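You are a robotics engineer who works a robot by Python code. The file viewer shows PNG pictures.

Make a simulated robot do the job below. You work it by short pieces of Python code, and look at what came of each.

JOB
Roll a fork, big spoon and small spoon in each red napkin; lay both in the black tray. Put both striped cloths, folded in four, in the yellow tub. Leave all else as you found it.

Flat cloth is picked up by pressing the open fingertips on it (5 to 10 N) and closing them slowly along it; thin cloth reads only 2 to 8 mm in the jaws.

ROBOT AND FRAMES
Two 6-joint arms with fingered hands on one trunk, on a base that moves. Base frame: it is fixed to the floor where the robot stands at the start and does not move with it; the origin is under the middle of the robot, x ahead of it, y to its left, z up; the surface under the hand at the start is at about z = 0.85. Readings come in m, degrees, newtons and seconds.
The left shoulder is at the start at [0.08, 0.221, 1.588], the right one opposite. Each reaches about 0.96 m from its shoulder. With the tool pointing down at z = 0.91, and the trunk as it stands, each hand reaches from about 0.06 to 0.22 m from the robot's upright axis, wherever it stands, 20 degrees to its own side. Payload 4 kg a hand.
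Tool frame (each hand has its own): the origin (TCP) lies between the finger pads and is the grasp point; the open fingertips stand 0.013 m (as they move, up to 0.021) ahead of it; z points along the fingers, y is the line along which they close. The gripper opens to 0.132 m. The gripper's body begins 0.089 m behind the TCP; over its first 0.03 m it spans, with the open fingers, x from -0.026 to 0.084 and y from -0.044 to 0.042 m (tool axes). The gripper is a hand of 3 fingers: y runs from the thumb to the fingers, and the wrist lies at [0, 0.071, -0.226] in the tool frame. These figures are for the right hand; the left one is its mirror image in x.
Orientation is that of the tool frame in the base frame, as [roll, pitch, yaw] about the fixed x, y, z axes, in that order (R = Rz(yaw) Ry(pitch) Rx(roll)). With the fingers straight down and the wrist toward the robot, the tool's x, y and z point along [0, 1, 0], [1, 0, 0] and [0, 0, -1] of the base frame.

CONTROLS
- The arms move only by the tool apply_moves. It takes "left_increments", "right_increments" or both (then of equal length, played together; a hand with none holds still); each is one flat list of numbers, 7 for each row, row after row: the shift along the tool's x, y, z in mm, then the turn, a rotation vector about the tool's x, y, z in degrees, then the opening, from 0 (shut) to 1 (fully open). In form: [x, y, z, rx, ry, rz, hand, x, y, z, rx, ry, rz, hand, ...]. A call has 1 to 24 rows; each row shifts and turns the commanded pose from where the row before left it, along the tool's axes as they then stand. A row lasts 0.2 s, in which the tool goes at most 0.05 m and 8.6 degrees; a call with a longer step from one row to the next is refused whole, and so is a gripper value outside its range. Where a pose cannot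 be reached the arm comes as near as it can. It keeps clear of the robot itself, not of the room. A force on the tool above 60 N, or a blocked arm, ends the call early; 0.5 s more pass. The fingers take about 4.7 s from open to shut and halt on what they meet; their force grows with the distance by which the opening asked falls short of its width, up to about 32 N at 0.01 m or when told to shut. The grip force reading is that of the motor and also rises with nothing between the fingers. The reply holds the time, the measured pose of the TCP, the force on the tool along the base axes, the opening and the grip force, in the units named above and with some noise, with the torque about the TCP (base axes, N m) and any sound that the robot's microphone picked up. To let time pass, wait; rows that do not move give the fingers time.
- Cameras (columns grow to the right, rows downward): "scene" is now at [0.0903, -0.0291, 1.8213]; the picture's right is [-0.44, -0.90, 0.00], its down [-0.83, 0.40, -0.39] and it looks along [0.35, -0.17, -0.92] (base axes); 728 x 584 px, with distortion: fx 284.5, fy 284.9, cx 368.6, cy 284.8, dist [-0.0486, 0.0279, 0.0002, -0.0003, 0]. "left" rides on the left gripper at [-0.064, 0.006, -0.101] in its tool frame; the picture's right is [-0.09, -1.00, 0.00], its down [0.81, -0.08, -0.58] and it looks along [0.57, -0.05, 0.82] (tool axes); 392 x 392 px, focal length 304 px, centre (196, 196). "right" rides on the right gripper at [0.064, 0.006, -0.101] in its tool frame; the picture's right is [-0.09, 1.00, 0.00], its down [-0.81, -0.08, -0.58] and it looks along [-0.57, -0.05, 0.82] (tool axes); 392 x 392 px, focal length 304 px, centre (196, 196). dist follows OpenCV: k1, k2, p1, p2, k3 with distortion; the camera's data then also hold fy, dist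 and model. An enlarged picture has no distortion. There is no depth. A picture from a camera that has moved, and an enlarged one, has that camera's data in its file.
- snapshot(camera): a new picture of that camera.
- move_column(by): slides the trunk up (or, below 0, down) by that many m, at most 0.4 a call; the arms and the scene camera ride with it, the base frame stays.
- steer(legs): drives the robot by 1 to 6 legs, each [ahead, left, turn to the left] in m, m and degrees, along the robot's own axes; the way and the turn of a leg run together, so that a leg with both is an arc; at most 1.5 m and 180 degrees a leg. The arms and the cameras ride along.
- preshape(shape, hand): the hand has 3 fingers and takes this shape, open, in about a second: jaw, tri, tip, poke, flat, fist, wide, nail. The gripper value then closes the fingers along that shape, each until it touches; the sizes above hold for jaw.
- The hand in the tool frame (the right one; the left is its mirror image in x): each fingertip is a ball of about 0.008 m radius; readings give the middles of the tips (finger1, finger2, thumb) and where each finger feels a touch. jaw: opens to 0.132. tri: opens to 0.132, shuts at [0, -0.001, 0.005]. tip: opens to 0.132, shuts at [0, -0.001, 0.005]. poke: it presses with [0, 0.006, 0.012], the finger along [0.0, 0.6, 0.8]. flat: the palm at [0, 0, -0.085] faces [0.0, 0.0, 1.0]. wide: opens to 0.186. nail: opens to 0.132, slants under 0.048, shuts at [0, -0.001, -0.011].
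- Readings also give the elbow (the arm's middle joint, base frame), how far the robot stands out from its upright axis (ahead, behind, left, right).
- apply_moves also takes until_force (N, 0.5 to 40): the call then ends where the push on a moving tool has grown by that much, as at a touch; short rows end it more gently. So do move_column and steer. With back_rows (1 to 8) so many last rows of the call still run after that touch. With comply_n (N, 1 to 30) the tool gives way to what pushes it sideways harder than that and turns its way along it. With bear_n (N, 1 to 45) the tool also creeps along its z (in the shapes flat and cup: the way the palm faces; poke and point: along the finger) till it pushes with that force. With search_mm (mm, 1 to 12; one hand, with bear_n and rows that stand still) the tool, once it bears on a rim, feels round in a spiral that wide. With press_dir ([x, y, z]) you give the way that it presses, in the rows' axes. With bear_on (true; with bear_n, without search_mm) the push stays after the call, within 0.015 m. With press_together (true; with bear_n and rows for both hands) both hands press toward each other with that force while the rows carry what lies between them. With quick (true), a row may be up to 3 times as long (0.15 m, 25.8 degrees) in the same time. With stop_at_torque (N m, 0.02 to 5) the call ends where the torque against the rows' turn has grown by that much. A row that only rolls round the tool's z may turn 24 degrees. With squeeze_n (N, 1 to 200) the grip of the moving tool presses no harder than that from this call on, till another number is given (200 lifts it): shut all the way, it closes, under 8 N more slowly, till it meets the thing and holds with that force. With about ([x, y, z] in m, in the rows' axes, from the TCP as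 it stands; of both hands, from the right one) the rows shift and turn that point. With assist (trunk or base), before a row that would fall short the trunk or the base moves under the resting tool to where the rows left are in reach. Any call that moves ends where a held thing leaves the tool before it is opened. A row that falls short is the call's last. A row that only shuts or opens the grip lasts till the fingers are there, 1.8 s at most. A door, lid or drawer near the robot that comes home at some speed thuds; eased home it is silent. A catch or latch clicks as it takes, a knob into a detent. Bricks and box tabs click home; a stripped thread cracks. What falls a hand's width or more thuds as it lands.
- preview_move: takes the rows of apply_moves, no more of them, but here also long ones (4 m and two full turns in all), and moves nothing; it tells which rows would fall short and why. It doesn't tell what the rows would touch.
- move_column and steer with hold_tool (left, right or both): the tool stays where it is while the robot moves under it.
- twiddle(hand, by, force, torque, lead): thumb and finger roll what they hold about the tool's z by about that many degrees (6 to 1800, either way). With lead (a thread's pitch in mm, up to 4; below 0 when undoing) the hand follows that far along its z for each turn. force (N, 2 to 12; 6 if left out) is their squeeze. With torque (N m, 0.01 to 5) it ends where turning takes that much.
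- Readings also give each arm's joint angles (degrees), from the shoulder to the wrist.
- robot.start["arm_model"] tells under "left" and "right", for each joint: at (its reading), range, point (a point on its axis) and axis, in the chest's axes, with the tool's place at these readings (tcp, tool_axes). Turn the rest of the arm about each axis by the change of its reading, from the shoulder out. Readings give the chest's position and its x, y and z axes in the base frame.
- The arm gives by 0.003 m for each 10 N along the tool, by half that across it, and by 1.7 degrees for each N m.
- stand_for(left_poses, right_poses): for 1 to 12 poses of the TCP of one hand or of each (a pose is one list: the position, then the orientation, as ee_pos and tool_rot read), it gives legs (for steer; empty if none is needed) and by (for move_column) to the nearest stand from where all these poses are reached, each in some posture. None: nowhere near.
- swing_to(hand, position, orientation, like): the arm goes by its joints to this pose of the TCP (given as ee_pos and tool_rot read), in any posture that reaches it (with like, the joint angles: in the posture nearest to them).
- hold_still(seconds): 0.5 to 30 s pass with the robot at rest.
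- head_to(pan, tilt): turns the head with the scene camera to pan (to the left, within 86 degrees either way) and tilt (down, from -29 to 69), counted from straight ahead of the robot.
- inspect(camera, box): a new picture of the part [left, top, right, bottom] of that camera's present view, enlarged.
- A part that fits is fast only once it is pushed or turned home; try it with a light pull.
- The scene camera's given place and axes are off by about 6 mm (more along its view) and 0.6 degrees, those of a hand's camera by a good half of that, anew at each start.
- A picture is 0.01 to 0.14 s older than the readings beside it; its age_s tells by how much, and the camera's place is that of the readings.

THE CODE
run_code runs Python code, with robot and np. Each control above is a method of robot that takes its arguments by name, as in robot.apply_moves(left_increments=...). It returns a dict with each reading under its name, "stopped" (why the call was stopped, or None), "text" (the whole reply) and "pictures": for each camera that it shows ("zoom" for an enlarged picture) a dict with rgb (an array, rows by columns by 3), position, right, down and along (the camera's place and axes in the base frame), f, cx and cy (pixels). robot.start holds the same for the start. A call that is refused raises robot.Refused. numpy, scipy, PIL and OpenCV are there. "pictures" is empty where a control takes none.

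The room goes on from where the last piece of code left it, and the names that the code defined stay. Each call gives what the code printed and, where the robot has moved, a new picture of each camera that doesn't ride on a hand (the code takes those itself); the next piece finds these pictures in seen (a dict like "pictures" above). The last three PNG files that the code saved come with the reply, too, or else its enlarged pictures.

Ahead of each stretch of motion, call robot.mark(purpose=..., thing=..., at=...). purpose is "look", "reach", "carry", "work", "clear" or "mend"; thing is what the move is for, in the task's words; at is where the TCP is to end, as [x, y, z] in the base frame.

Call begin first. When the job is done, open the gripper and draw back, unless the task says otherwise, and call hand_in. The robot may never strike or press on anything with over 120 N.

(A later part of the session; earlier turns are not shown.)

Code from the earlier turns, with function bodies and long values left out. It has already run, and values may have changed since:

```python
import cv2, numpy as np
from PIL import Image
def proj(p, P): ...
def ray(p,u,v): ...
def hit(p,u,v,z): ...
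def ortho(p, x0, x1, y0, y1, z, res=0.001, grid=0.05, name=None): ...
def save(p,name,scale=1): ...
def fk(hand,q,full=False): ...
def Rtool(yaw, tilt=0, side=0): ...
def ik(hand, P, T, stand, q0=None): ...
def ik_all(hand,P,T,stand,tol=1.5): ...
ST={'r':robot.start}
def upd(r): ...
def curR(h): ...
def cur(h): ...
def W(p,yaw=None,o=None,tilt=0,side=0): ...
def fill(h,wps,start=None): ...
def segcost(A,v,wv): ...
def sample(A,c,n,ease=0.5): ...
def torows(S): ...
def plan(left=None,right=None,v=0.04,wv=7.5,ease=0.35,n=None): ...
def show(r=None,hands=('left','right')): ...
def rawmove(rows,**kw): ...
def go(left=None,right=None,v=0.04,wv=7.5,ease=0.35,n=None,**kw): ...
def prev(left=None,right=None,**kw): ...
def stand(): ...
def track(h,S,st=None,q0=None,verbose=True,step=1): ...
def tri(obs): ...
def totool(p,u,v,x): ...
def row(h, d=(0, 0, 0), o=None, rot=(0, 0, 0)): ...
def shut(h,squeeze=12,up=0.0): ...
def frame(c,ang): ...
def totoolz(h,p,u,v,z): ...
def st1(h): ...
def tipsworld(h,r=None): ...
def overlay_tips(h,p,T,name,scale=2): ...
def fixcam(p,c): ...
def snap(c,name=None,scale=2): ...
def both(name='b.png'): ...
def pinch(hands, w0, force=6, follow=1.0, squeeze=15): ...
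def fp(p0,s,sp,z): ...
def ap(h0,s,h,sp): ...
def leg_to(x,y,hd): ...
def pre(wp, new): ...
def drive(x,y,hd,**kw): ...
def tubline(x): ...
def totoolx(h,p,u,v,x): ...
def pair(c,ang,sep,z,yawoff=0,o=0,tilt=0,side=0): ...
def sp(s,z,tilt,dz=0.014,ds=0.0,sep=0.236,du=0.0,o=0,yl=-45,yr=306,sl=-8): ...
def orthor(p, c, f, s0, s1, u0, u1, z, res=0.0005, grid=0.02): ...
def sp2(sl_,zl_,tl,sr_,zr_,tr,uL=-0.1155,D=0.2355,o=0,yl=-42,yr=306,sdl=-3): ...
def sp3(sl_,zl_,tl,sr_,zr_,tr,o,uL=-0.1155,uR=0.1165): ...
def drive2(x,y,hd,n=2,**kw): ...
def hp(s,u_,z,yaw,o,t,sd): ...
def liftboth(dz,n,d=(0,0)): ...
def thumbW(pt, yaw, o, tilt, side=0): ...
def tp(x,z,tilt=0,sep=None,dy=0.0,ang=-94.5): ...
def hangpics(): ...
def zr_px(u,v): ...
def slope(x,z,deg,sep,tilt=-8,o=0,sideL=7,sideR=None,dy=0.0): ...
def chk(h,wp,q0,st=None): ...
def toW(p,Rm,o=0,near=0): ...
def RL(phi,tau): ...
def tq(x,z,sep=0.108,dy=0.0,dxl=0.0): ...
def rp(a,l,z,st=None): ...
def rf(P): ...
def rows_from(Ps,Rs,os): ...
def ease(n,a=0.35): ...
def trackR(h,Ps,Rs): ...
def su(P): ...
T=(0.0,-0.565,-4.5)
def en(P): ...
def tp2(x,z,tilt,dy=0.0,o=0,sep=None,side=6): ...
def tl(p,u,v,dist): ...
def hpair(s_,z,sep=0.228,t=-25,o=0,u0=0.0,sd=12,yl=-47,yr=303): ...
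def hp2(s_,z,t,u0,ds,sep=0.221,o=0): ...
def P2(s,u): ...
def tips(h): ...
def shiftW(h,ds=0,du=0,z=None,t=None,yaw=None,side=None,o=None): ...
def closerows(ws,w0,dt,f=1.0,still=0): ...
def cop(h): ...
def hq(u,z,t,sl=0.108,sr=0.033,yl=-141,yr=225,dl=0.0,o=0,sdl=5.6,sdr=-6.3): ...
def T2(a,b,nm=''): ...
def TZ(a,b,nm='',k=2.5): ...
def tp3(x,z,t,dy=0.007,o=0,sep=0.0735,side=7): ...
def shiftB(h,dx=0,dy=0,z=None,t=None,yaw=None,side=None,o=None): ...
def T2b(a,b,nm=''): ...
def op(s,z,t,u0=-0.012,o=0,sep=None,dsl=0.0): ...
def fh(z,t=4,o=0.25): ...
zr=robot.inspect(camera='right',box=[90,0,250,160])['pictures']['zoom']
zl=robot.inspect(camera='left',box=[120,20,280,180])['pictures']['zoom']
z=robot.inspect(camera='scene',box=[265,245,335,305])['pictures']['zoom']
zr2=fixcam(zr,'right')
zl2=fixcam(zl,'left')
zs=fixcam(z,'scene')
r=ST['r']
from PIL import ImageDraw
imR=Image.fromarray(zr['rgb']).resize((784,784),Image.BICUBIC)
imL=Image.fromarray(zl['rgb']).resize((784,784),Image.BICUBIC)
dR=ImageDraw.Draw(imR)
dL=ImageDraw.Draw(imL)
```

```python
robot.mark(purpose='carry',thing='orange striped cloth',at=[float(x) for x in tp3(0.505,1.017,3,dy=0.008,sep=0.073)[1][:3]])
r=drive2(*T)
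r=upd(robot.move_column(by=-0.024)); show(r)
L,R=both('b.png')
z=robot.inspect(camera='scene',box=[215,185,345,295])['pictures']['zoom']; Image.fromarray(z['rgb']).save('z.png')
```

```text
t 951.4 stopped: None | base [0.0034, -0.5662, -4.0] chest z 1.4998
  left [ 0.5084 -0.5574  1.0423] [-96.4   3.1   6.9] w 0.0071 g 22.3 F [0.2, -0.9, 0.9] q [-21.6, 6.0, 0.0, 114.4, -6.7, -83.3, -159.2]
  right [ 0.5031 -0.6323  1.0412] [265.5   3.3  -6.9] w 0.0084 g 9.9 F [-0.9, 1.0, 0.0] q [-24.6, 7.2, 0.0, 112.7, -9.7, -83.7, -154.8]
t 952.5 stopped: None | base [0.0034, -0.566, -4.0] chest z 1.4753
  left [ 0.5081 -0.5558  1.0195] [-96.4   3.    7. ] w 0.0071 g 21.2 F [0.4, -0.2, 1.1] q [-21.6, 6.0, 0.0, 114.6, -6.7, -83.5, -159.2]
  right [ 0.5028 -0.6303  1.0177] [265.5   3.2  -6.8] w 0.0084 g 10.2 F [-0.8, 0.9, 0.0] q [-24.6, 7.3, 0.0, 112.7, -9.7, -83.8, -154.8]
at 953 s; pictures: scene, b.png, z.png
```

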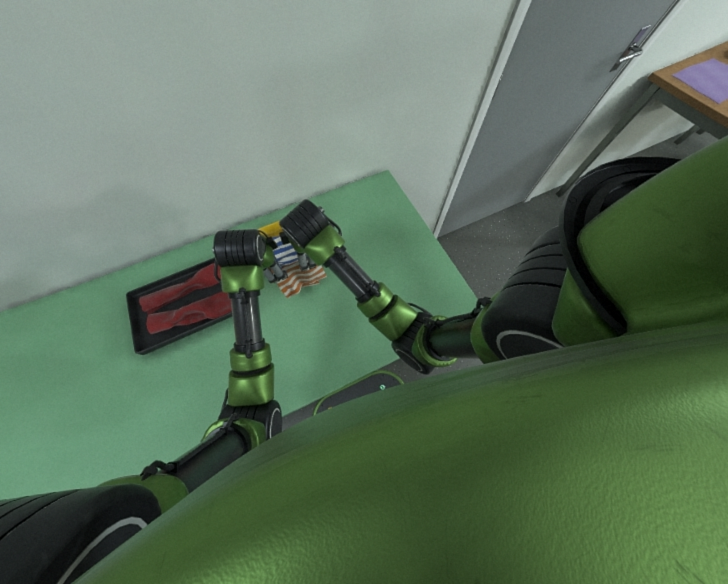

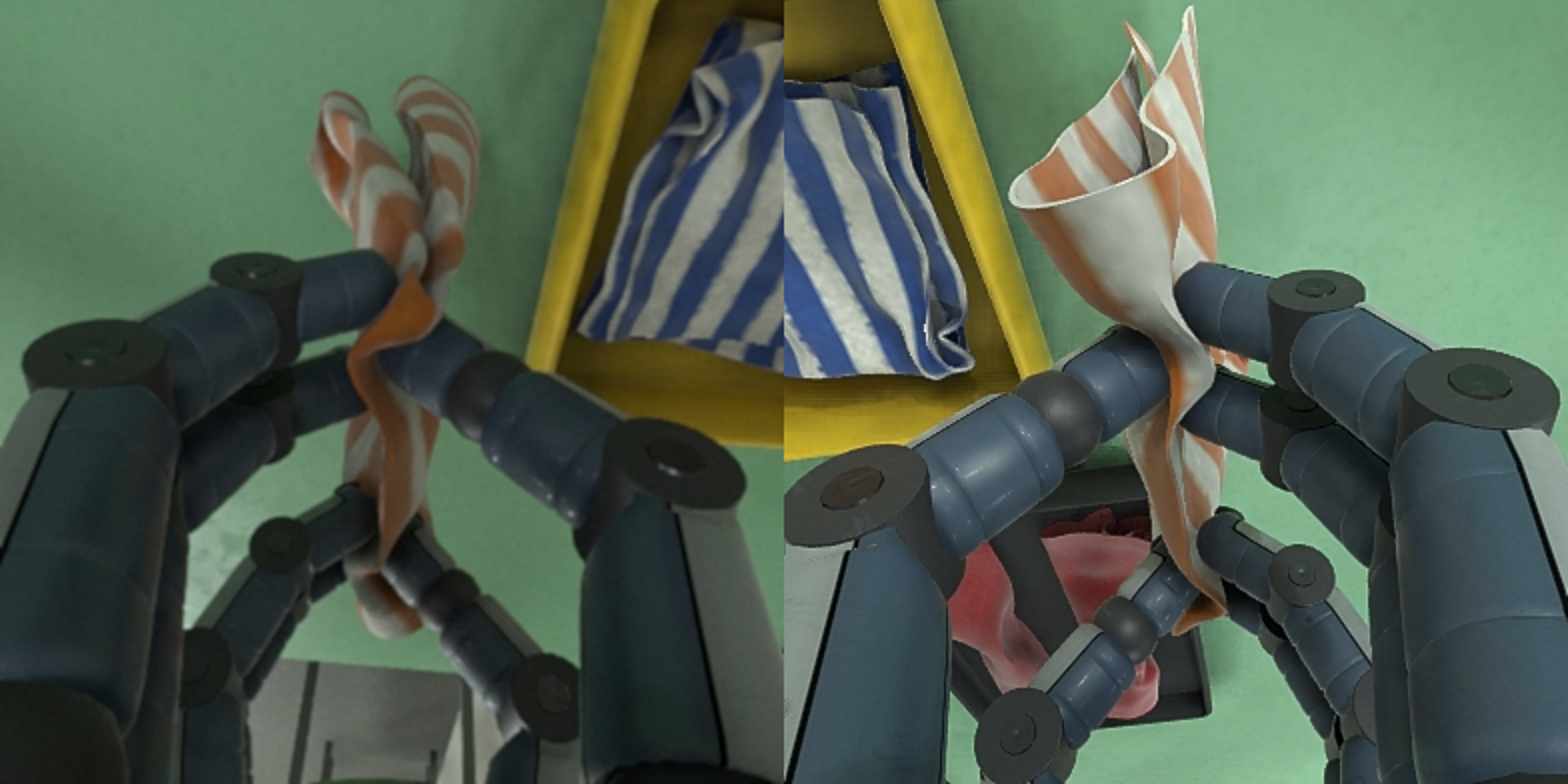

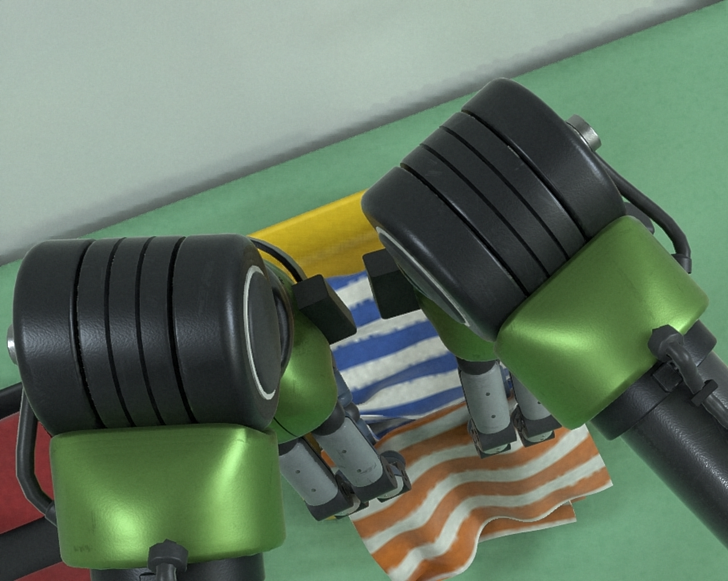

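```python
path=[(0.548,0.992,3),(0.60,0.964,4),(0.652,0.935,5),(0.690,0.912,6),(0.712,0.900,6)]
Ls=[];Rs=[]
for x,zz,t in path:
    a,b=tp3(x,zz,t,dy=0.008,sep=0.0735); Ls.append(a); Rs.append(b)
print(Ls[-1],Rs[-1],cur('left'),cur('right'))
Ss,rows=plan(Ls,Rs,0.02)
pv=robot.preview_move(left_increments=[float(x) for x in rows['left'].ravel()],right_increments=[float(x) for x in rows['right'].ravel()])
print(len(rows['left']),pv['text'][:600])
```

```text
[  0.7149  -0.5707   0.9    -96.5      6.       7.       0.    ] [  0.7091  -0.644    0.9    265.5      6.      -7.       0.    ] [  0.5081  -0.5558   1.0195 -96.3659   2.9776   7.0095   0.    ] [  0.5028  -0.6303   1.0177 265.4793   3.1775  -6.8105   0.    ]
12 every row is in reach
left fingertips at the last pose, as now bent (base frame): [[0.708, -0.558, 0.896], [0.705, -0.582, 0.899], [0.721, -0.572, 0.897]]
right fingertips at the last pose, as now bent (base frame): [[0.698, -0.655, 0.896], [0.702, -0.631, 0.899], [0.715, -0.645, 0.898]]
at 953 s; pictures: scene
```

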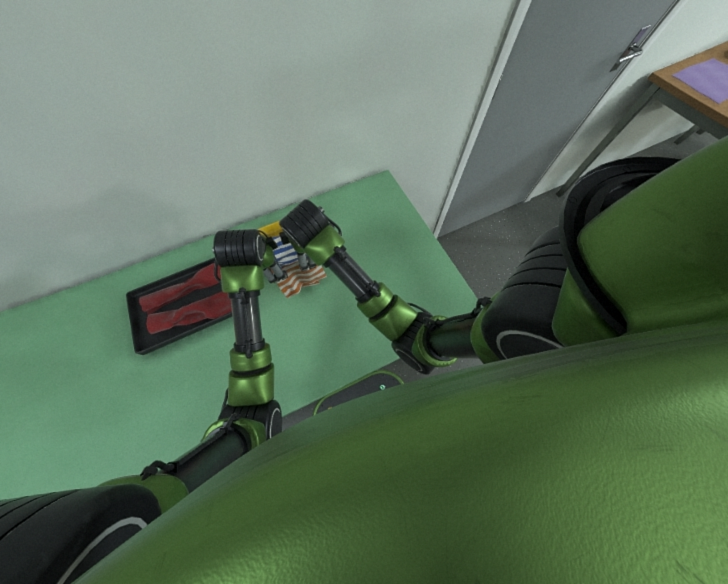

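```python
robot.mark(purpose='carry',thing='orange striped cloth',at=[float(x) for x in Rs[-1][:3]])
r=go(Ls,Rs,v=0.018); show(r)
L,R=both('b.png')
z=robot.inspect(camera='scene',box=[235,195,335,285])['pictures']['zoom']; Image.fromarray(z['rgb']).save('z.png')
```

```text
t 957.0 stopped: None | base [0.0034, -0.5661, -4.0] chest z 1.4753
  left [ 0.7147 -0.5716  0.8992] [-96.6   5.8   6.8] w 0.0071 g 22.4 F [0.6, 0.2, 0.6] q [-14.0, 38.3, 0.0, 45.8, -2.0, -49.2, -164.7]
  right [ 0.7082 -0.6439  0.8999] [265.6   6.2  -6.9] w 0.0047 g 9.9 F [-0.8, -0.2, 0.1] q [-16.2, 39.9, 0.0, 43.2, -5.1, -48.8, -158.8]
at 957 s; pictures: scene, b.png, z.png
```

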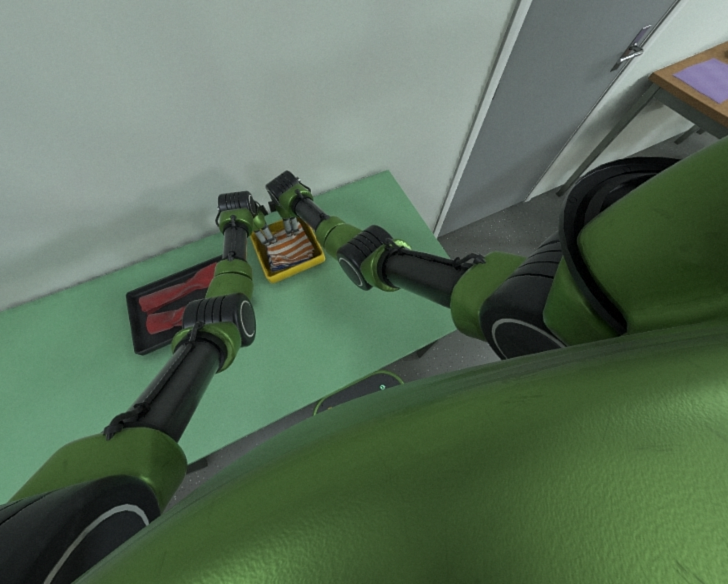

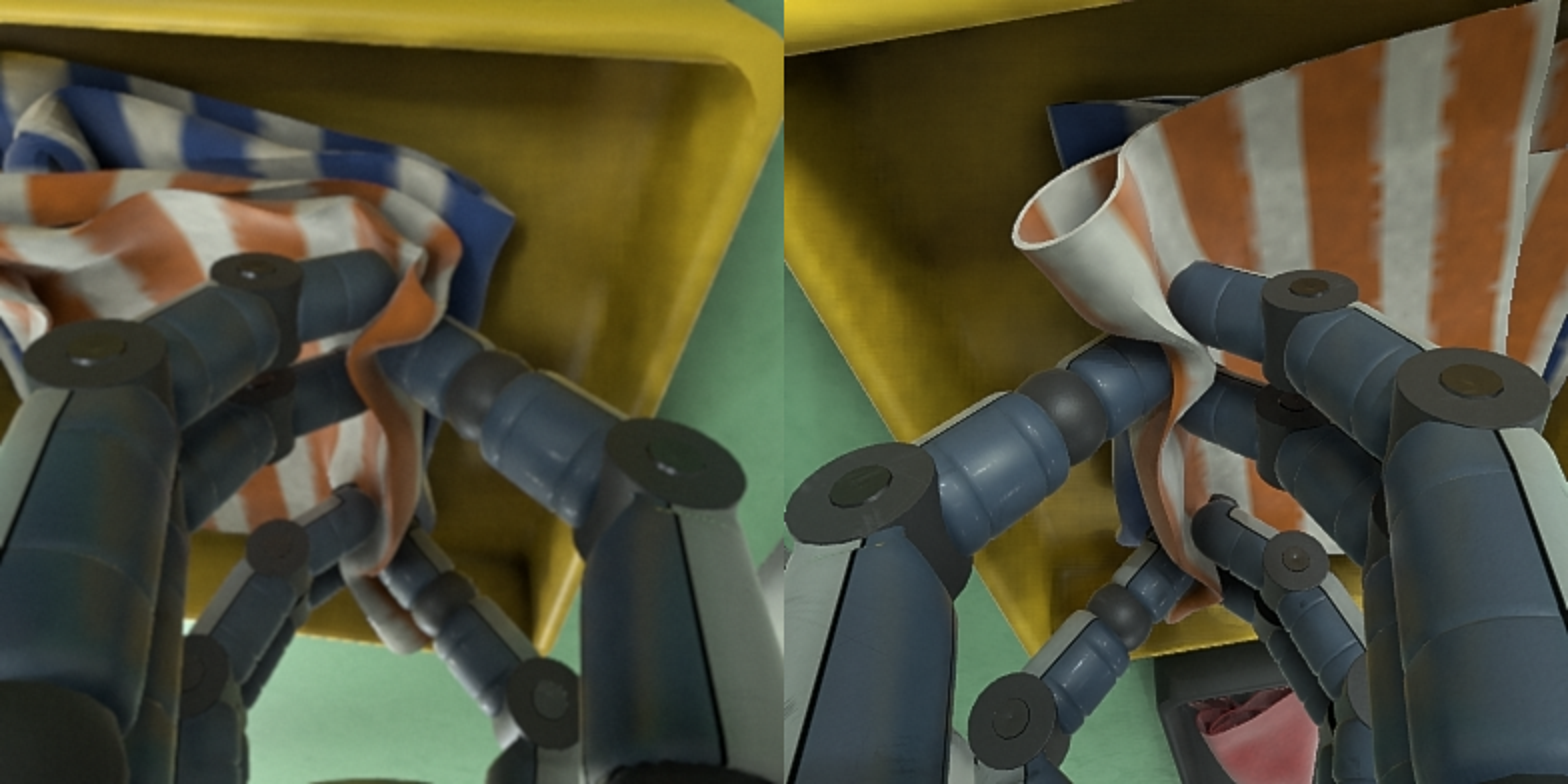

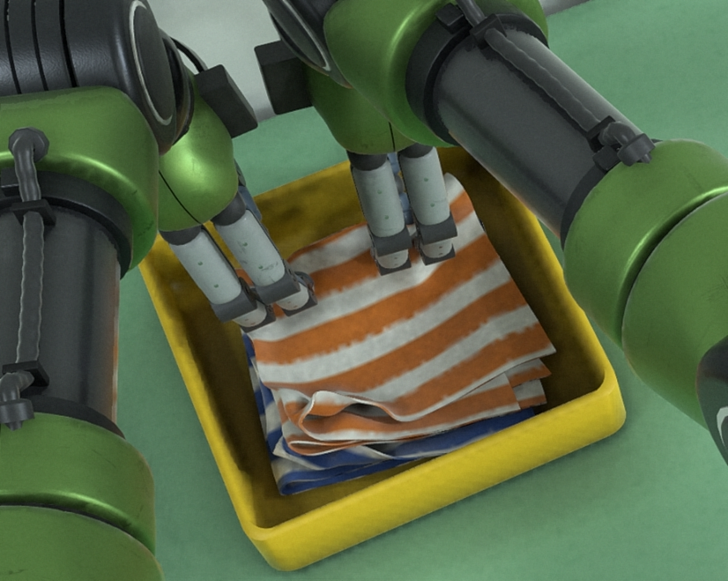

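```python
a,b=tp3(0.716,0.890,6,dy=0.008,sep=0.0735)
robot.mark(purpose='carry',thing='orange striped cloth',at=[float(x) for x in b[:3]])
r=go([a],[b],v=0.006); show(r)
robot.mark(purpose='clear',thing='orange striped cloth',at=[float(b[0]+0.004),float(b[1]),0.894])
rows=[[0,-1.0,0,0,0,0,0.07],[0,-1.5,-1,0,0,0,0.14],[0,-1.5,-1.5,0,0,0,0.21],[0,0,-1.5,0,0,0,0.21]]
r=rawmove({'left':rows,'right':rows}); show(r)
print(np.round(tips('left'),4),np.round(tips('right'),4))
L,R=both('b.png')
z=robot.inspect(camera='scene',box=[235,195,335,285])['pictures']['zoom']; Image.fromarray(z['rgb']).save('z.png')
```

```text
t 958.4 stopped: None | base [0.0033, -0.5661, -4.0] chest z 1.4754
  left [ 0.7187 -0.571   0.8893] [-96.7   6.1   7.3] w 0.0071 g 22.4 F [0.0, -0.1, 1.5] q [-13.6, 40.3, 0.0, 40.6, -1.2, -46.1, -165.2]
  right [ 0.7133 -0.6447  0.8902] [265.3   5.9  -7.1] w 0.0047 g 10.0 F [-0.9, -0.1, -0.1] q [-16.0, 41.7, 0.0, 38.0, -5.5, -45.2, -158.0]
t 960.3 stopped: None | base [0.0033, -0.5661, -4.0] chest z 1.4753
  left [ 0.724  -0.571   0.8931] [-96.7   6.1   7.3] w 0.0279 g 0.0 F [0.7, 0.3, 0.4] q [-13.5, 41.4, 0.0, 39.1, -1.1, -45.8, -165.4]
  right [ 0.718  -0.6448  0.8932] [265.3   6.   -7.1] w 0.0279 g 0.2 F [-0.6, 0.6, -0.6] q [-15.9, 43.0, 0.0, 36.2, -5.5, -44.7, -158.2]
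[[ 0.7035 -0.5574  0.8889]
 [ 0.701  -0.5807  0.8917]
 [ 0.7469 -0.5743  0.8871]] [[ 0.6951 -0.6539  0.8889]
 [ 0.6967 -0.6309  0.8925]
 [ 0.7402 -0.6463  0.8867]]
at 960 s; pictures: scene, b.png, z.png
```

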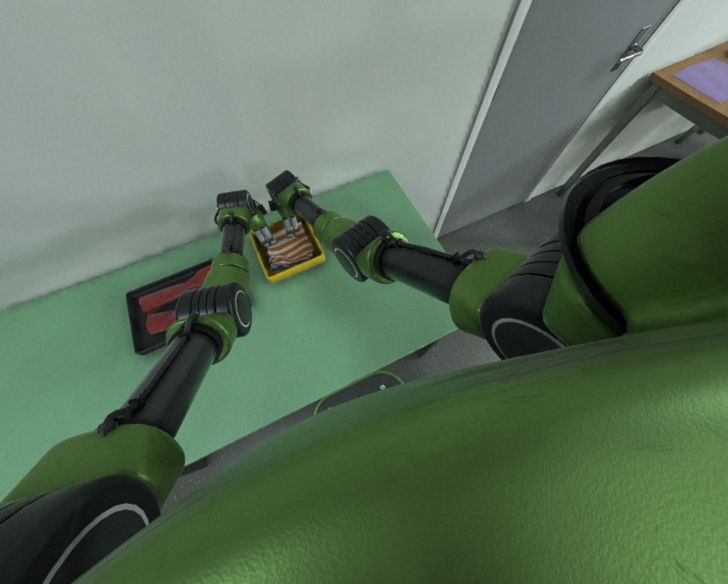

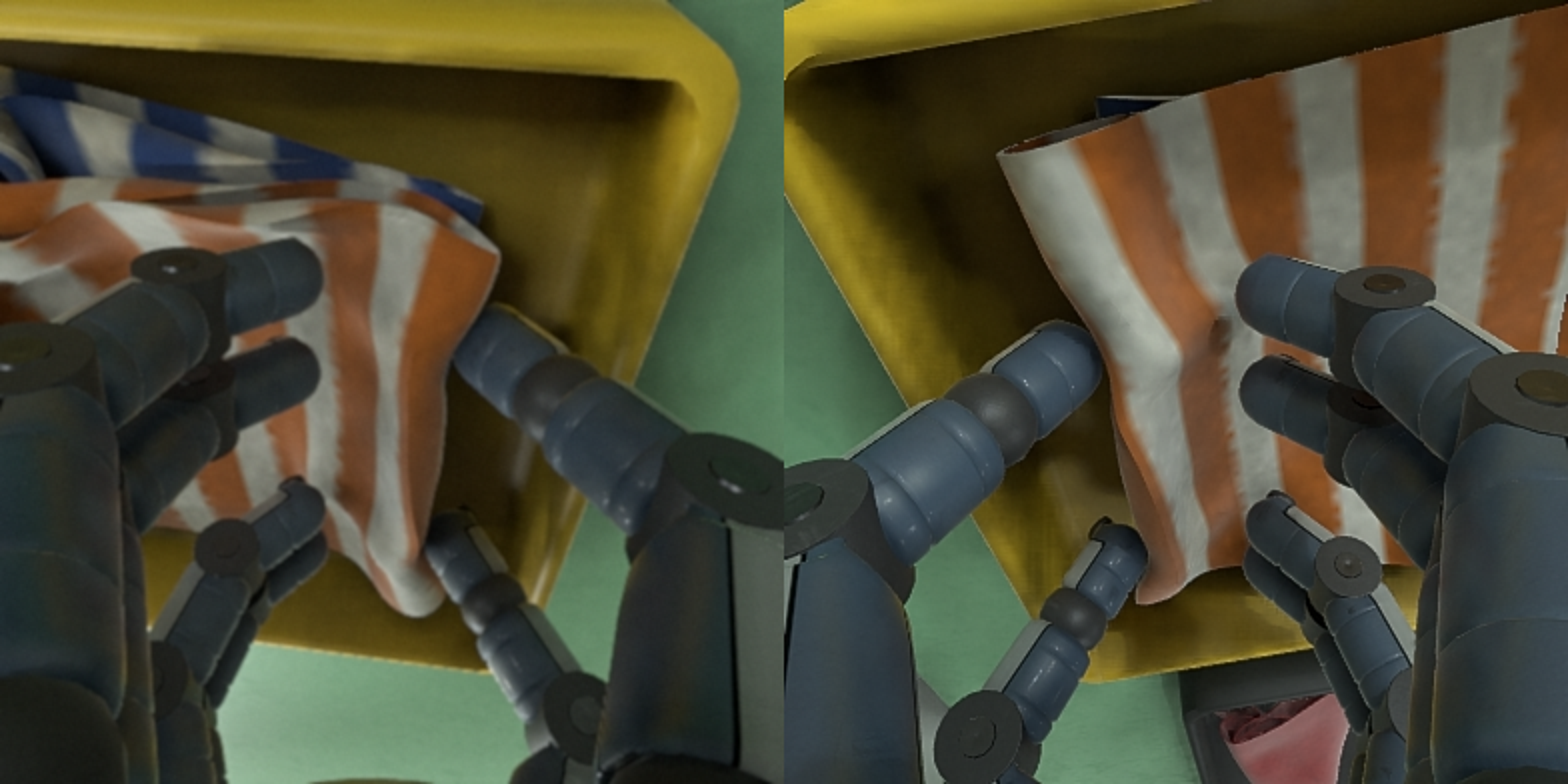

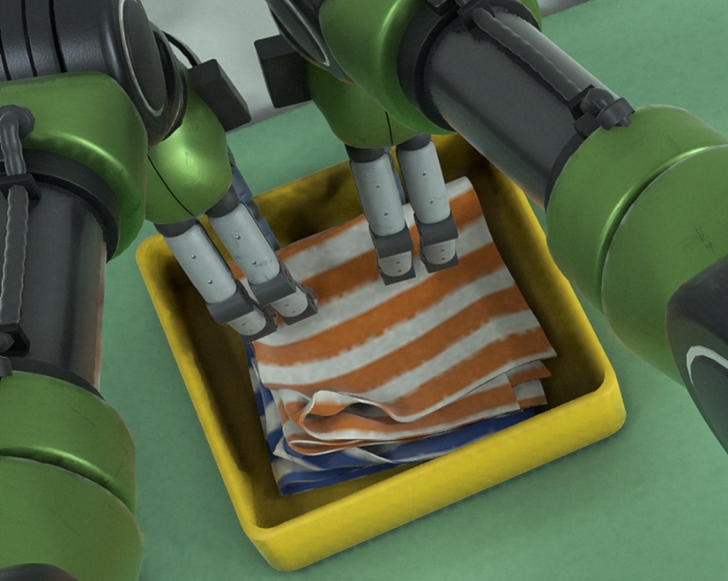

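```python
wl=[shiftB('left',0.005,0,0.902,t=5),shiftB('left',0.011,0,0.918,t=4),shiftB('left',0.008,0.004,0.955,t=3)]
wr=[shiftB('right',0.005,0,0.902,t=5),shiftB('right',0.011,0,0.918,t=4),shiftB('right',0.008,-0.004,0.955,t=3)]
robot.mark(purpose='clear',thing='orange striped cloth',at=[float(x) for x in wr[-1][:3]])
Ss,rows=plan(wl,wr,0.012)
pv=robot.preview_move(left_increments=[float(x) for x in rows['left'].ravel()],right_increments=[float(x) for x in rows['right'].ravel()])
print(len(rows['left']),pv['text'][:400])
if 'every row is in reach' in pv['text']:
    r=rawmove(rows); show(r)
    L,R=both('b.png')
    z=robot.inspect(camera='scene',box=[235,195,335,285])['pictures']['zoom']; Image.fromarray(z['rgb']).save('z.png')
```

```text
6 every row is in reach
left fingertips at the last pose, as now bent (base frame): [[0.71, -0.553, 0.95], [0.708, -0.576, 0.953], [0.754, -0.569, 0.95]]
right fingertips at the last pose, as now bent (base frame): [[0.702, -0.659, 0.95], [0.704, -0.635, 0.953], [0.748, -0.65, 0.95]]
t 962.1 stopped: None | base [0.0033, -0.5661, -4.0] chest z 1.4753
  left [ 0.7308 -0.5666  0.9551] [-96.4   3.2   7.3] w 0.0279 g 0.0 F [0.6, -0.3, 0.8] q [-13.1, 37.3, 0.0, 56.5, -1.5, -56.2, -165.6]
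  right [ 0.7251 -0.649   0.9553] [265.3   2.9  -7.3] w 0.0282 g 0.1 F [-1.2, 0.2, -0.7] q [-15.6, 38.5, 0.0, 54.5, -5.1, -55.4, -159.7]
at 962 s; pictures: scene, b.png, z.png
```

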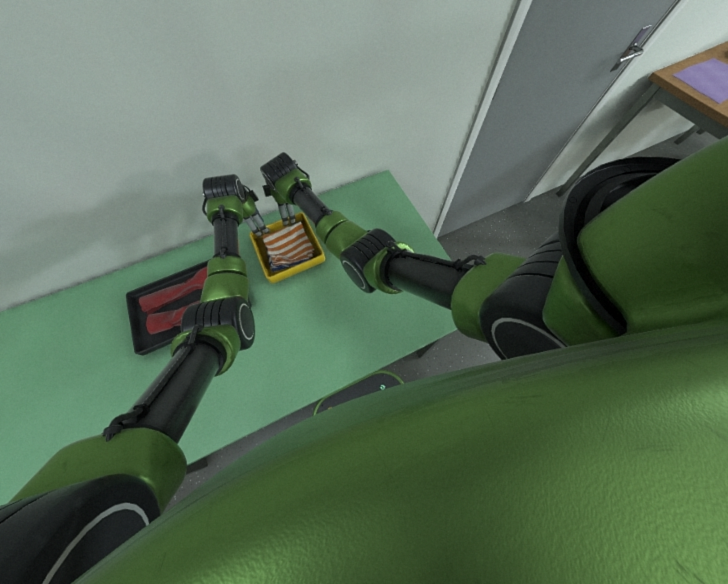

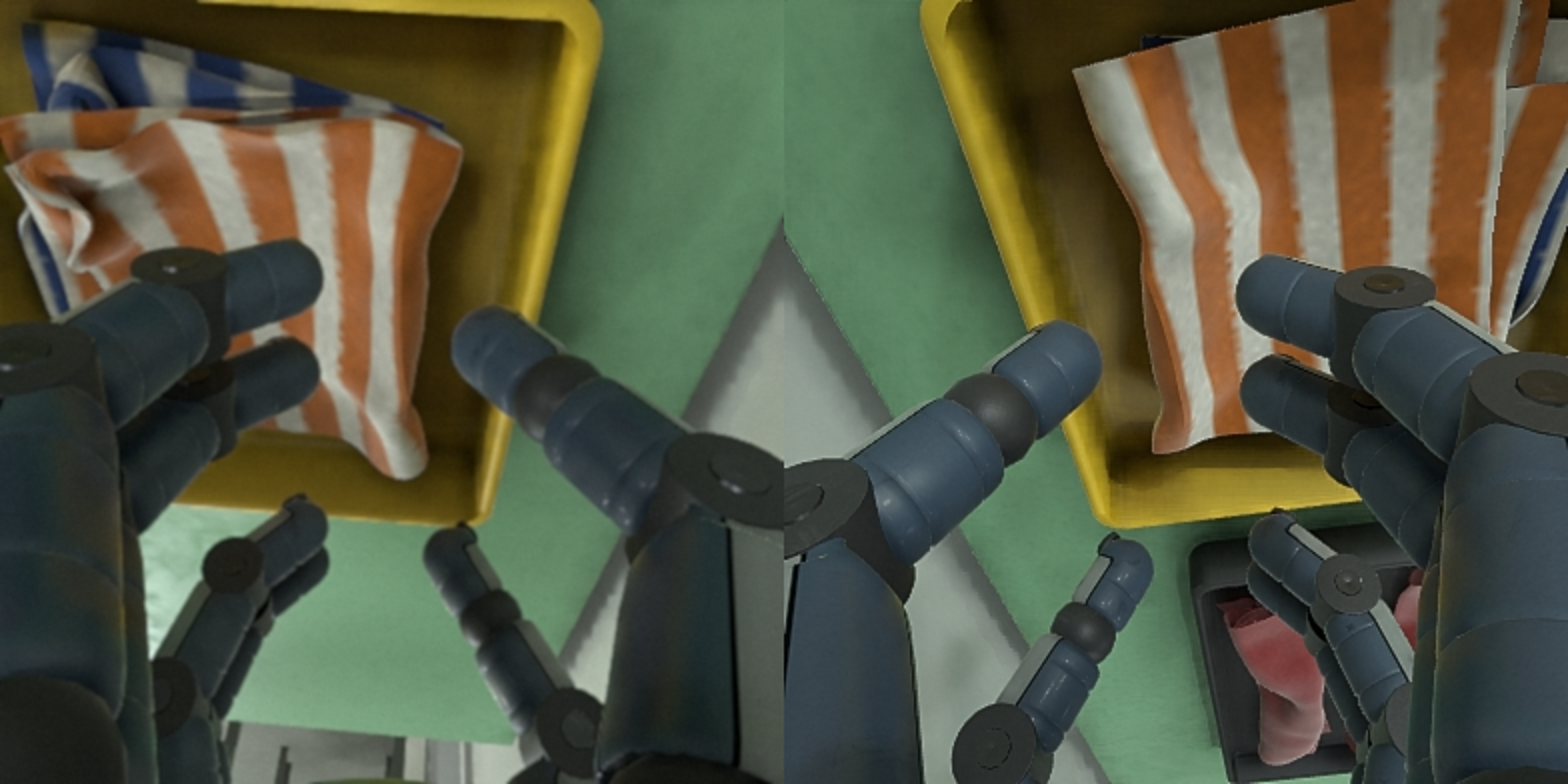

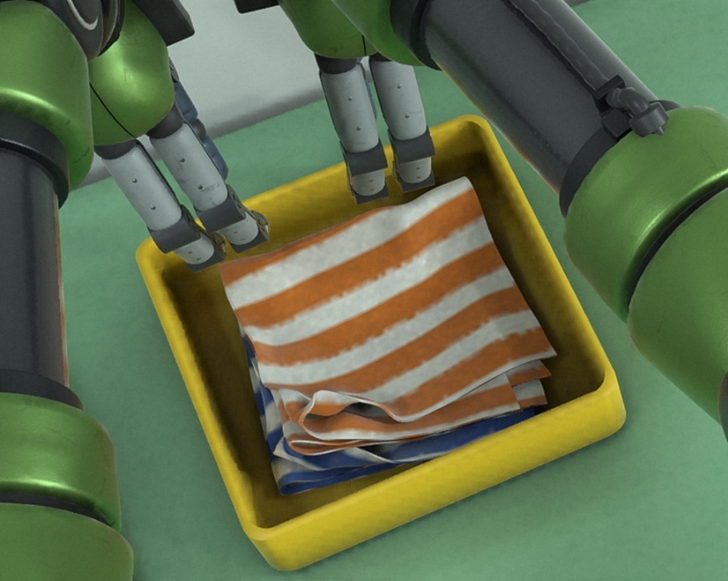

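```python
zs=fixcam(z,'scene')
for nm,o in [('far right',[(zs,468,178),(R,144.5,35),(L,205,238)]),('far left',[(zs,220,266),(L,231,74),(R,184.5,226.5)]),('wrinkle',[(zs,314,396),(L,41,112)]),('near left top',[(zs,300,427),(L,4,83)]),('near left low',[(zs,289,446),(L,0,60)])]:
    X,e=tri(o); print(nm,np.round(X,4),e)
for nm,(u,v) in dict(nr1=(557,353),nr2=(551,373),nr3=(546,403),nr4=(520,410),nl=(289,446),nlt=(300,427),bl=(282,494)).items(): print(nm,np.round(hit(zs,u,v,0.878),4))
z2=robot.inspect(camera='scene',box=[258,215,322,278])['pictures']['zoom']; Image.fromarray(z2['rgb']).resize((1092,872),Image.BICUBIC).save('z.png')
zl=robot.inspect(camera='left',box=[0,0,170,170])['pictures']['zoom']; zr=robot.inspect(camera='right',box=[222,0,392,170])['pictures']['zoom']
Image.fromarray(np.hstack([zl['rgb'],zr['rgb']])).resize((1568,784),Image.BICUBIC).save('b.png')
```

```text
far right [ 0.7327 -0.691   0.8793] [array([-10.7,  -7.6]), array([  9.7, -13.7]), array([ 1.5, -2.3])]
far left [ 0.7437 -0.5527  0.8838] [array([-9.4, -7.3]), array([-2.9, -0.4]), array([ 2.4, -5.8])]
wrinkle [ 0.6351 -0.5702  0.8909] [array([ 3.3, -4.2]), array([-2.8, -4.5])]
near left top [ 0.6209 -0.5552  0.891 ] [array([ 1., -1.]), array([-0.9, -1.3])]
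near left low [ 0.6186 -0.5457  0.8831] [array([ 1., -1.]), array([-0.9, -1.4])]
nr1 [ 0.6018 -0.6877  0.878 ]
nr2 [ 0.5925 -0.6797  0.878 ]
nr3 [ 0.5777 -0.6696  0.878 ]
nr4 [ 0.5808 -0.6562  0.878 ]
nl [ 0.6216 -0.5446  0.878 ]
nlt [ 0.629  -0.5538  0.878 ]
bl [ 0.5979 -0.5309  0.878 ]
at 962 s; pictures: z.png, b.png
```

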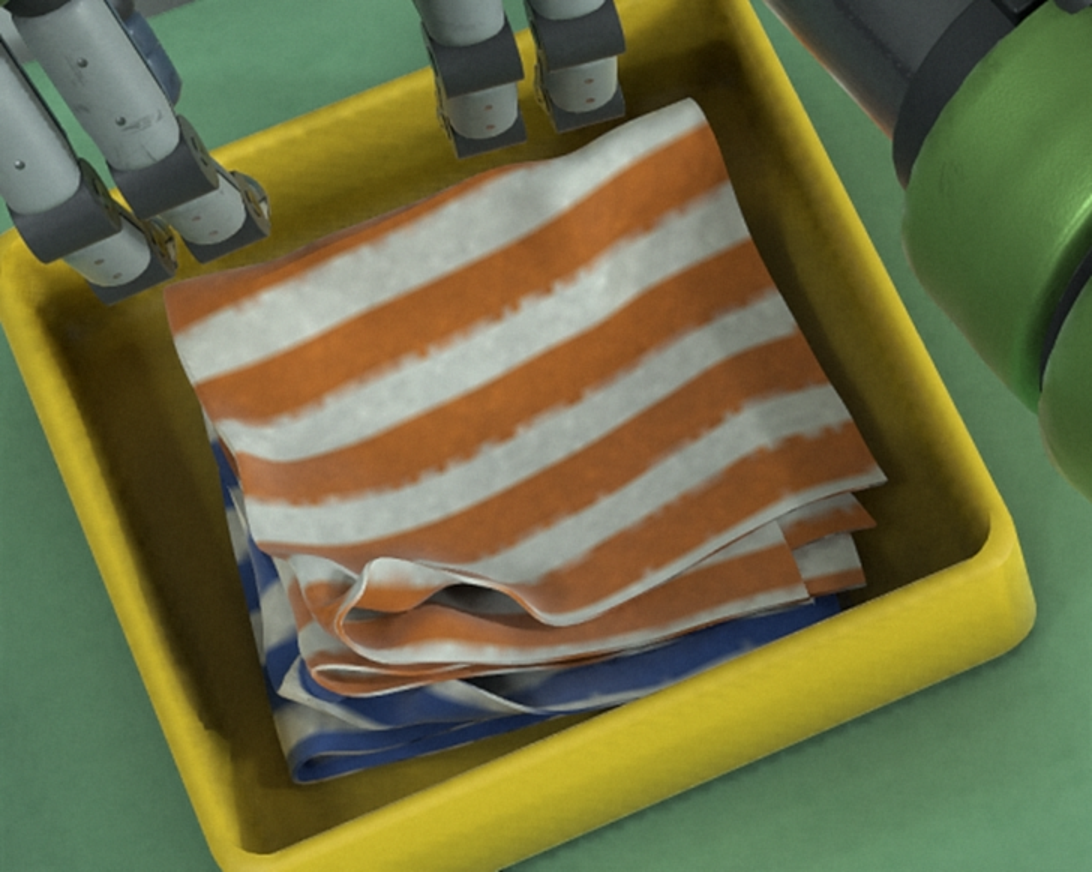

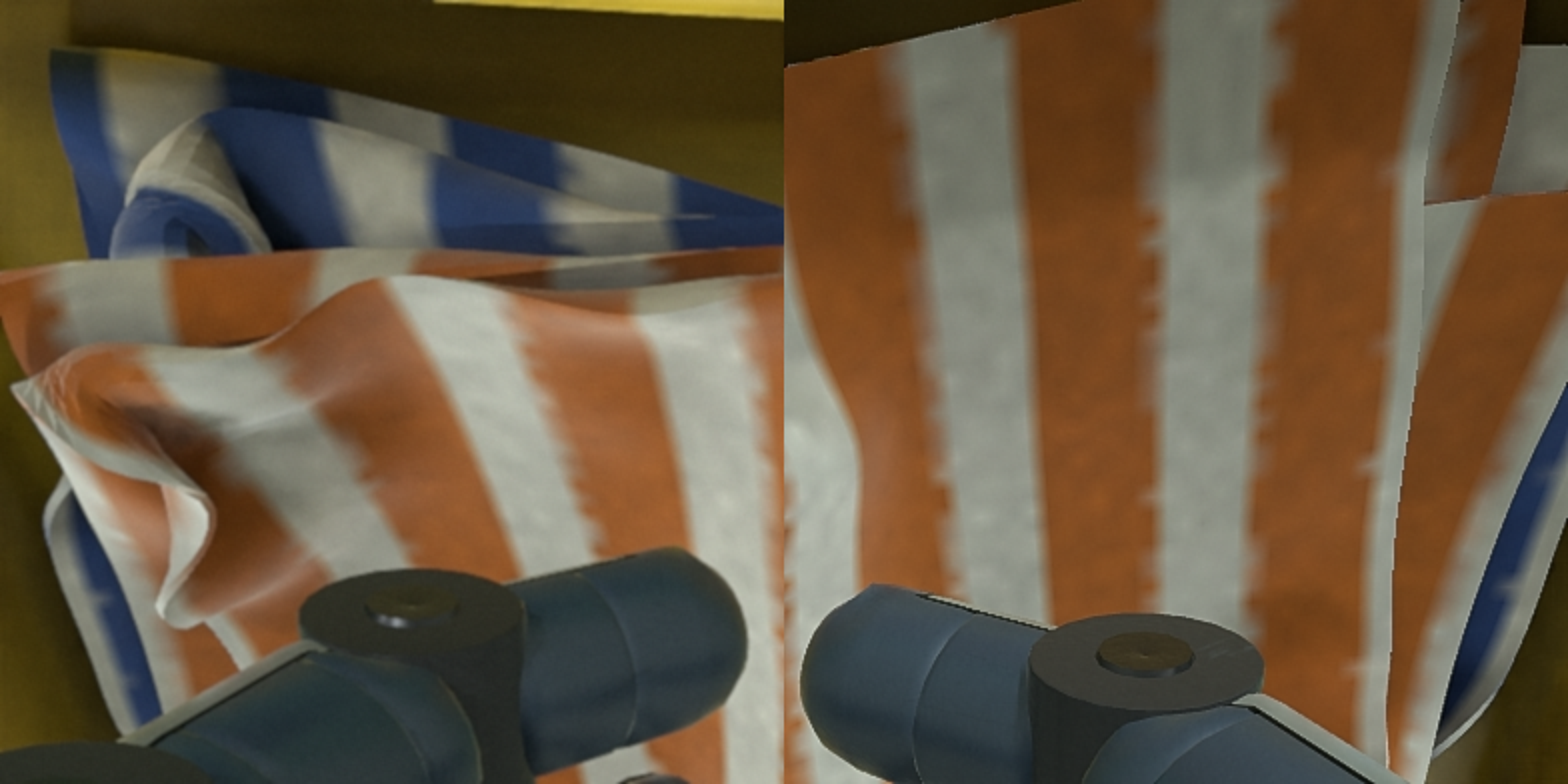

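```python
wl=[W((0.66,-0.53,1.02),-96,0.45,3,5),W((0.50,-0.42,1.06),-94,0.8,5,2),W((0.36,-0.34,1.06),-92,1.0,10,0)]
wr=[W((0.655,-0.685,1.02),265,0.45,3,-5),W((0.485,-0.77,1.06),265,0.8,5,-2),W((0.33,-0.84,1.06),265,1.0,10,0)]
Ss,rows=plan(wl,wr,0.035)
pv=robot.preview_move(left_increments=[float(x) for x in rows['left'].ravel()],right_increments=[float(x) for x in rows['right'].ravel()])
print(len(rows['left']),pv['text'][:700])
if 'every row is in reach' in pv['text']:
    robot.mark(purpose='clear',thing='striped cloths in the yellow tub',at=[float(x) for x in wr[-1][:3]])
    r=rawmove(rows); show(r)
    z=robot.inspect(camera='scene',box=[115,235,260,365])['pictures']['zoom']; Image.fromarray(z['rgb']).resize((1092,872),Image.BICUBIC).save('z.png')
    z2=robot.inspect(camera='scene',box=[240,205,336,290])['pictures']['zoom']; Image.fromarray(z2['rgb']).save('z2.png')
```

```text
14 left hand would fall short: row 8, 9, 10, 11, 12, 13 (row 8: joint 6 at its end (1 is at the shoulder); short by 0.012 m and 0.0 degrees; no clear posture reaches the last pose from here; it does with the base 0.0 m ahead and 0.1 to the left; it does with the tool turned by [-15.0, 1.0, 3.0] degrees about the base axes; with assist the robot looks for a place from which the rows are in reach)
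right hand would fall short: row 9, 10, 11, 12, 13, 14 (row 9: joint 6 at its end (1 is at the shoulder); short by 0.019 m and 1.0 degrees; no clear posture reaches the last pose from here; it does with the base 0.0 m ahead and 0.1 to the left; it does with the tool turned by [-15.0, 1.0, 3.0] degrees a
at 962 s; pictures: scene
```

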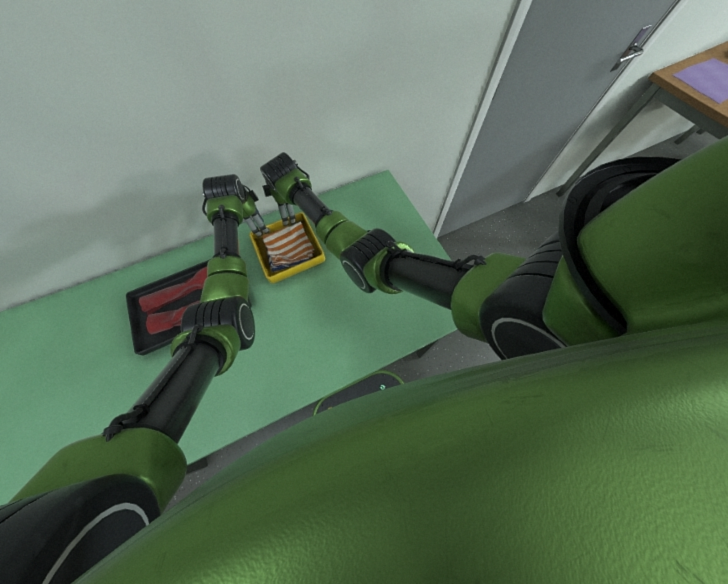

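```python
wl=[W((0.66,-0.53,1.00),-96,0.45,8,5),W((0.52,-0.43,1.02),-94,0.8,16,2),W((0.39,-0.35,1.00),-92,1.0,24,0)]
wr=[W((0.655,-0.685,1.00),265,0.45,8,-5),W((0.505,-0.77,1.02),265,0.8,16,-2),W((0.36,-0.83,1.00),265,1.0,24,0)]
Ss,rows=plan(wl,wr,0.035)
pv=robot.preview_move(left_increments=[float(x) for x in rows['left'].ravel()],right_increments=[float(x) for x in rows['right'].ravel()])
print(len(rows['left']),pv['text'][:700])
if 'every row is in reach' in pv['text']:
    robot.mark(purpose='clear',thing='striped cloths in the yellow tub',at=[float(x) for x in wr[-1][:3]])
    r=rawmove(rows); show(r)
    z=robot.inspect(camera='scene',box=[115,235,260,365])['pictures']['zoom']; Image.fromarray(z['rgb']).resize((1092,872),Image.BICUBIC).save('z.png')
    z2=robot.inspect(camera='scene',box=[240,205,336,290])['pictures']['zoom']; Image.fromarray(z2['rgb']).save('z2.png')
```

```text
13 left hand would fall short: row 8, 9, 10, 11, 12 (row 8: joint 6 at its end (1 is at the shoulder); short by 0.022 m and 1.0 degrees; no clear posture reaches the last pose from here; it does with the base 0.071 m ahead and 0.071 to the left; it does with the tool turned by [-20.0, -21.0, 9.0] degrees about the base axes; with assist the robot looks for a place from which the rows are in reach)
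right hand would fall short: row 8, 9, 10, 11, 12, 13 (row 8: joint 6 at its end (1 is at the shoulder); short by 0.009 m and 1.0 degrees; no clear posture reaches the last pose from here; it does with the base 0.071 m ahead and 0.071 to the left; it does with the tool turned by [-21.0, -19.0, 9.0] de
at 962 s; pictures: scene
```

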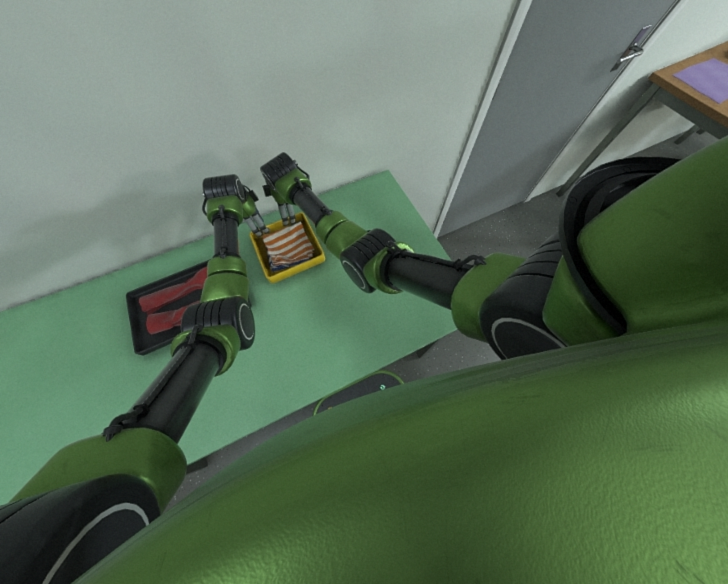

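```python
wl=[W((0.66,-0.53,1.005),-96,0.45,-3,5),W((0.52,-0.43,1.04),-94,0.8,-12,2),W((0.39,-0.35,1.04),-92,1.0,-20,0)]
wr=[W((0.655,-0.685,1.005),265,0.45,-3,-5),W((0.505,-0.77,1.04),265,0.8,-12,-2),W((0.36,-0.83,1.04),265,1.0,-20,0)]
Ss,rows=plan(wl,wr,0.035)
pv=robot.preview_move(left_increments=[float(x) for x in rows['left'].ravel()],right_increments=[float(x) for x in rows['right'].ravel()])
print(len(rows['left']),pv['text'][:700])
if 'every row is in reach' in pv['text']:
    robot.mark(purpose='clear',thing='striped cloths in the yellow tub',at=[float(x) for x in wr[-1][:3]])
    r=rawmove(rows); show(r)
    z=robot.inspect(camera='scene',box=[115,235,260,365])['pictures']['zoom']; Image.fromarray(z['rgb']).resize((1092,872),Image.BICUBIC).save('z.png')
    z2=robot.inspect(camera='scene',box=[240,205,336,290])['pictures']['zoom']; Image.fromarray(z2['rgb']).save('z2.png')
```

```text
13 left hand would fall short: row 9, 11, 13 (row 9: joint 6 at its end (1 is at the shoulder); short by 0.011 m and 1.0 degrees; the last pose is in reach with the trunk moved by 0.05 m; with assist the robot looks for a place from which the rows are in reach)
right hand would fall short: row 10, 11, 13 (row 10: joint 6 at its end (1 is at the shoulder); short by 0.035 m and 2.0 degrees; another posture of the arm reaches the last pose; with assist the robot looks for a place from which the rows are in reach)
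left fingertips at the last pose, as now bent (base frame): [[0.372, -0.337, 1.028], [0.371, -0.361, 1.028], [0.413, -0.351, 1.044]]
right fingertips at the last pose, as now bent (base f
at 962 s; pictures: scene
```

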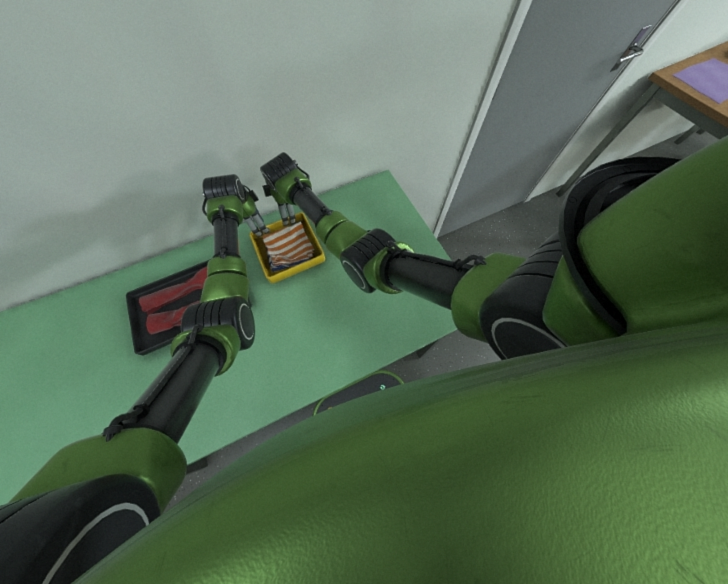

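```python
ok=None
for (xe,ze,te) in [(0.41,1.02,-25),(0.42,1.01,-28),(0.44,1.01,-25),(0.44,1.00,-30),(0.46,1.0,-20)]:
    wl=[W((0.66,-0.53,1.0),-96,0.45,-4,5),W(((0.66+xe)/2,-0.44,ze+0.003),-94,0.8,te*0.65,2),W((xe,-0.36,ze),-92,1.0,te,0)]
    wr=[W((0.655,-0.685,1.0),265,0.45,-4,-5),W(((0.655+xe-0.02)/2,-0.76,ze+0.003),265,0.8,te*0.65,-2),W((xe-0.02,-0.82,ze),265,1.0,te,0)]
    Ss,rows=plan(wl,wr,0.035)
    pv=robot.preview_move(left_increments=[float(x) for x in rows['left'].ravel()],right_increments=[float(x) for x in rows['right'].ravel()])
    print((xe,ze,te),len(rows['left']),pv['text'][:160].replace('\n',' '))
    if 'every row is in reach' in pv['text']: ok=rows; break
if ok is not None:
    robot.mark(purpose='clear',thing='striped cloths in the yellow tub',at=[float(x) for x in wr[-1][:3]])
    r=rawmove(ok); show(r)
    z=robot.inspect(camera='scene',box=[115,235,260,365])['pictures']['zoom']; Image.fromarray(z['rgb']).resize((1092,872),Image.BICUBIC).save('z.png')
    z2=robot.inspect(camera='scene',box=[240,205,336,290])['pictures']['zoom']; Image.fromarray(z2['rgb']).save('z2.png')
```

```text
(0.41, 1.02, -25) 12 left hand would fall short: row 11 (row 11: joint 6 at its end (1 is at the shoulder); short by 0.018 m and 1.0 degrees; no clear posture reaches the last pose 
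(0.42, 1.01, -28) 12 left hand would fall short: row 11 (row 11: joint 6 at its end (1 is at the shoulder); short by 0.013 m and 1.0 degrees; no clear posture reaches the last pose 
(0.44, 1.01, -25) 11 left hand would fall short: row 10 (row 10: joint 6 at its end (1 is at the shoulder); short by 0.027 m and 1.0 degrees; no clear posture reaches the last pose 
(0.44, 1.0, -30) 11 left hand would fall short: row 10 (row 10: joint 6 at its end (1 is at the shoulder); short by 0.01 m and 1.0 degrees; the last pose is in reach with the trunk
(0.46, 1.0, -20) 11 left hand would fall short: row 9, 11 (row 9: joint 6 at its end (1 is at the shoulder); short by 0.032 m and 2.0 degrees; no clear posture reaches the last pos
at 962 s; pictures: scene
```

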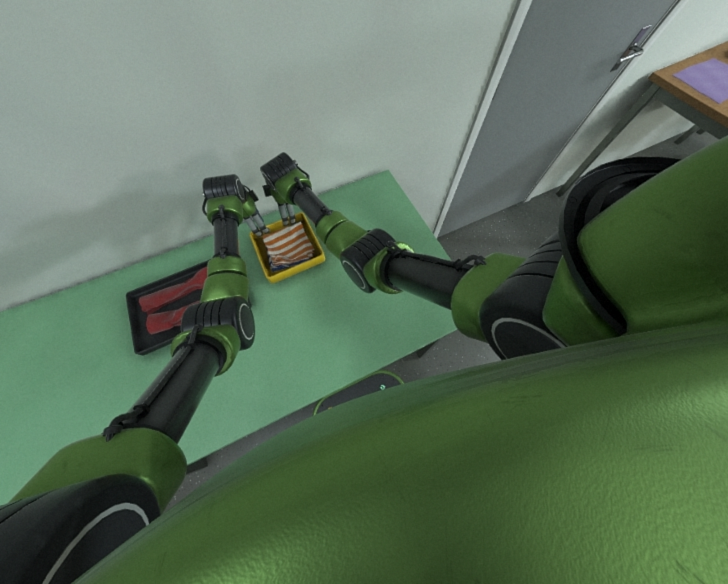

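```python
ok=None
for (xe,ze,te,yl,yr) in [(0.39,1.03,-15,-60,235),(0.40,1.02,-15,-55,230),(0.42,1.02,-15,-60,235),(0.39,1.03,-15,-130,300)]:
    wl=[W((0.66,-0.53,1.0),-96+(yl+96)*0.25,0.45,-2,5),W(((0.66+xe)/2,-0.44,ze),-96+(yl+96)*0.65,0.8,te*0.6,2),W((xe,-0.35,ze),yl,1.0,te,0)]
    wr=[W((0.655,-0.685,1.0),265+(yr-265)*0.25,0.45,-2,-5),W(((0.655+xe-0.02)/2,-0.76,ze),265+(yr-265)*0.65,0.8,te*0.6,-2),W((xe-0.03,-0.83,ze),yr,1.0,te,0)]
    Ss,rows=plan(wl,wr,0.035)
    pv=robot.preview_move(left_increments=[float(x) for x in rows['left'].ravel()],right_increments=[float(x) for x in rows['right'].ravel()])
    print((xe,ze,te,yl,yr),len(rows['left']),[l[:130] for l in pv['text'].split('\n')[:2]])
    if 'every row is in reach' in pv['text']: ok=rows; break
if ok is not None:
    robot.mark(purpose='clear',thing='striped cloths in the yellow tub',at=[float(x) for x in wr[-1][:3]])
    r=rawmove(ok); show(r)
    z=robot.inspect(camera='scene',box=[115,235,260,365])['pictures']['zoom']; Image.fromarray(z['rgb']).resize((1092,872),Image.BICUBIC).save('z.png')
    z2=robot.inspect(camera='scene',box=[240,205,336,290])['pictures']['zoom']; Image.fromarray(z2['rgb']).save('z2.png')
```

```text
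(0.39, 1.03, -15, -60, 235) 13 ['every row is in reach', 'left fingertips at the last pose, as now bent (base frame): [[0.367, -0.35, 1.02], [0.379, -0.37, 1.02], [0.41, -0.338, 1.032]]']
t 966.3 stopped: None | base [0.0033, -0.5661, -4.0] chest z 1.4753
  left [ 0.39   -0.35    1.0306] [-60.  -14.9  -0.1] w 0.1321 g 0.0 F [-0.2, -0.5, 0.6] q [-14.7, -26.7, 0.0, 141.2, -39.8, -75.6, -134.8]
  right [ 0.3608 -0.8309  1.0316] [235.3 -15.1   0.3] w 0.1321 g 0.0 F [-0.2, 0.0, 0.9] q [-14.3, -26.3, 0.0, 141.0, -37.2, -73.3, -138.4]
at 966 s; pictures: scene, z.png, z2.png
```

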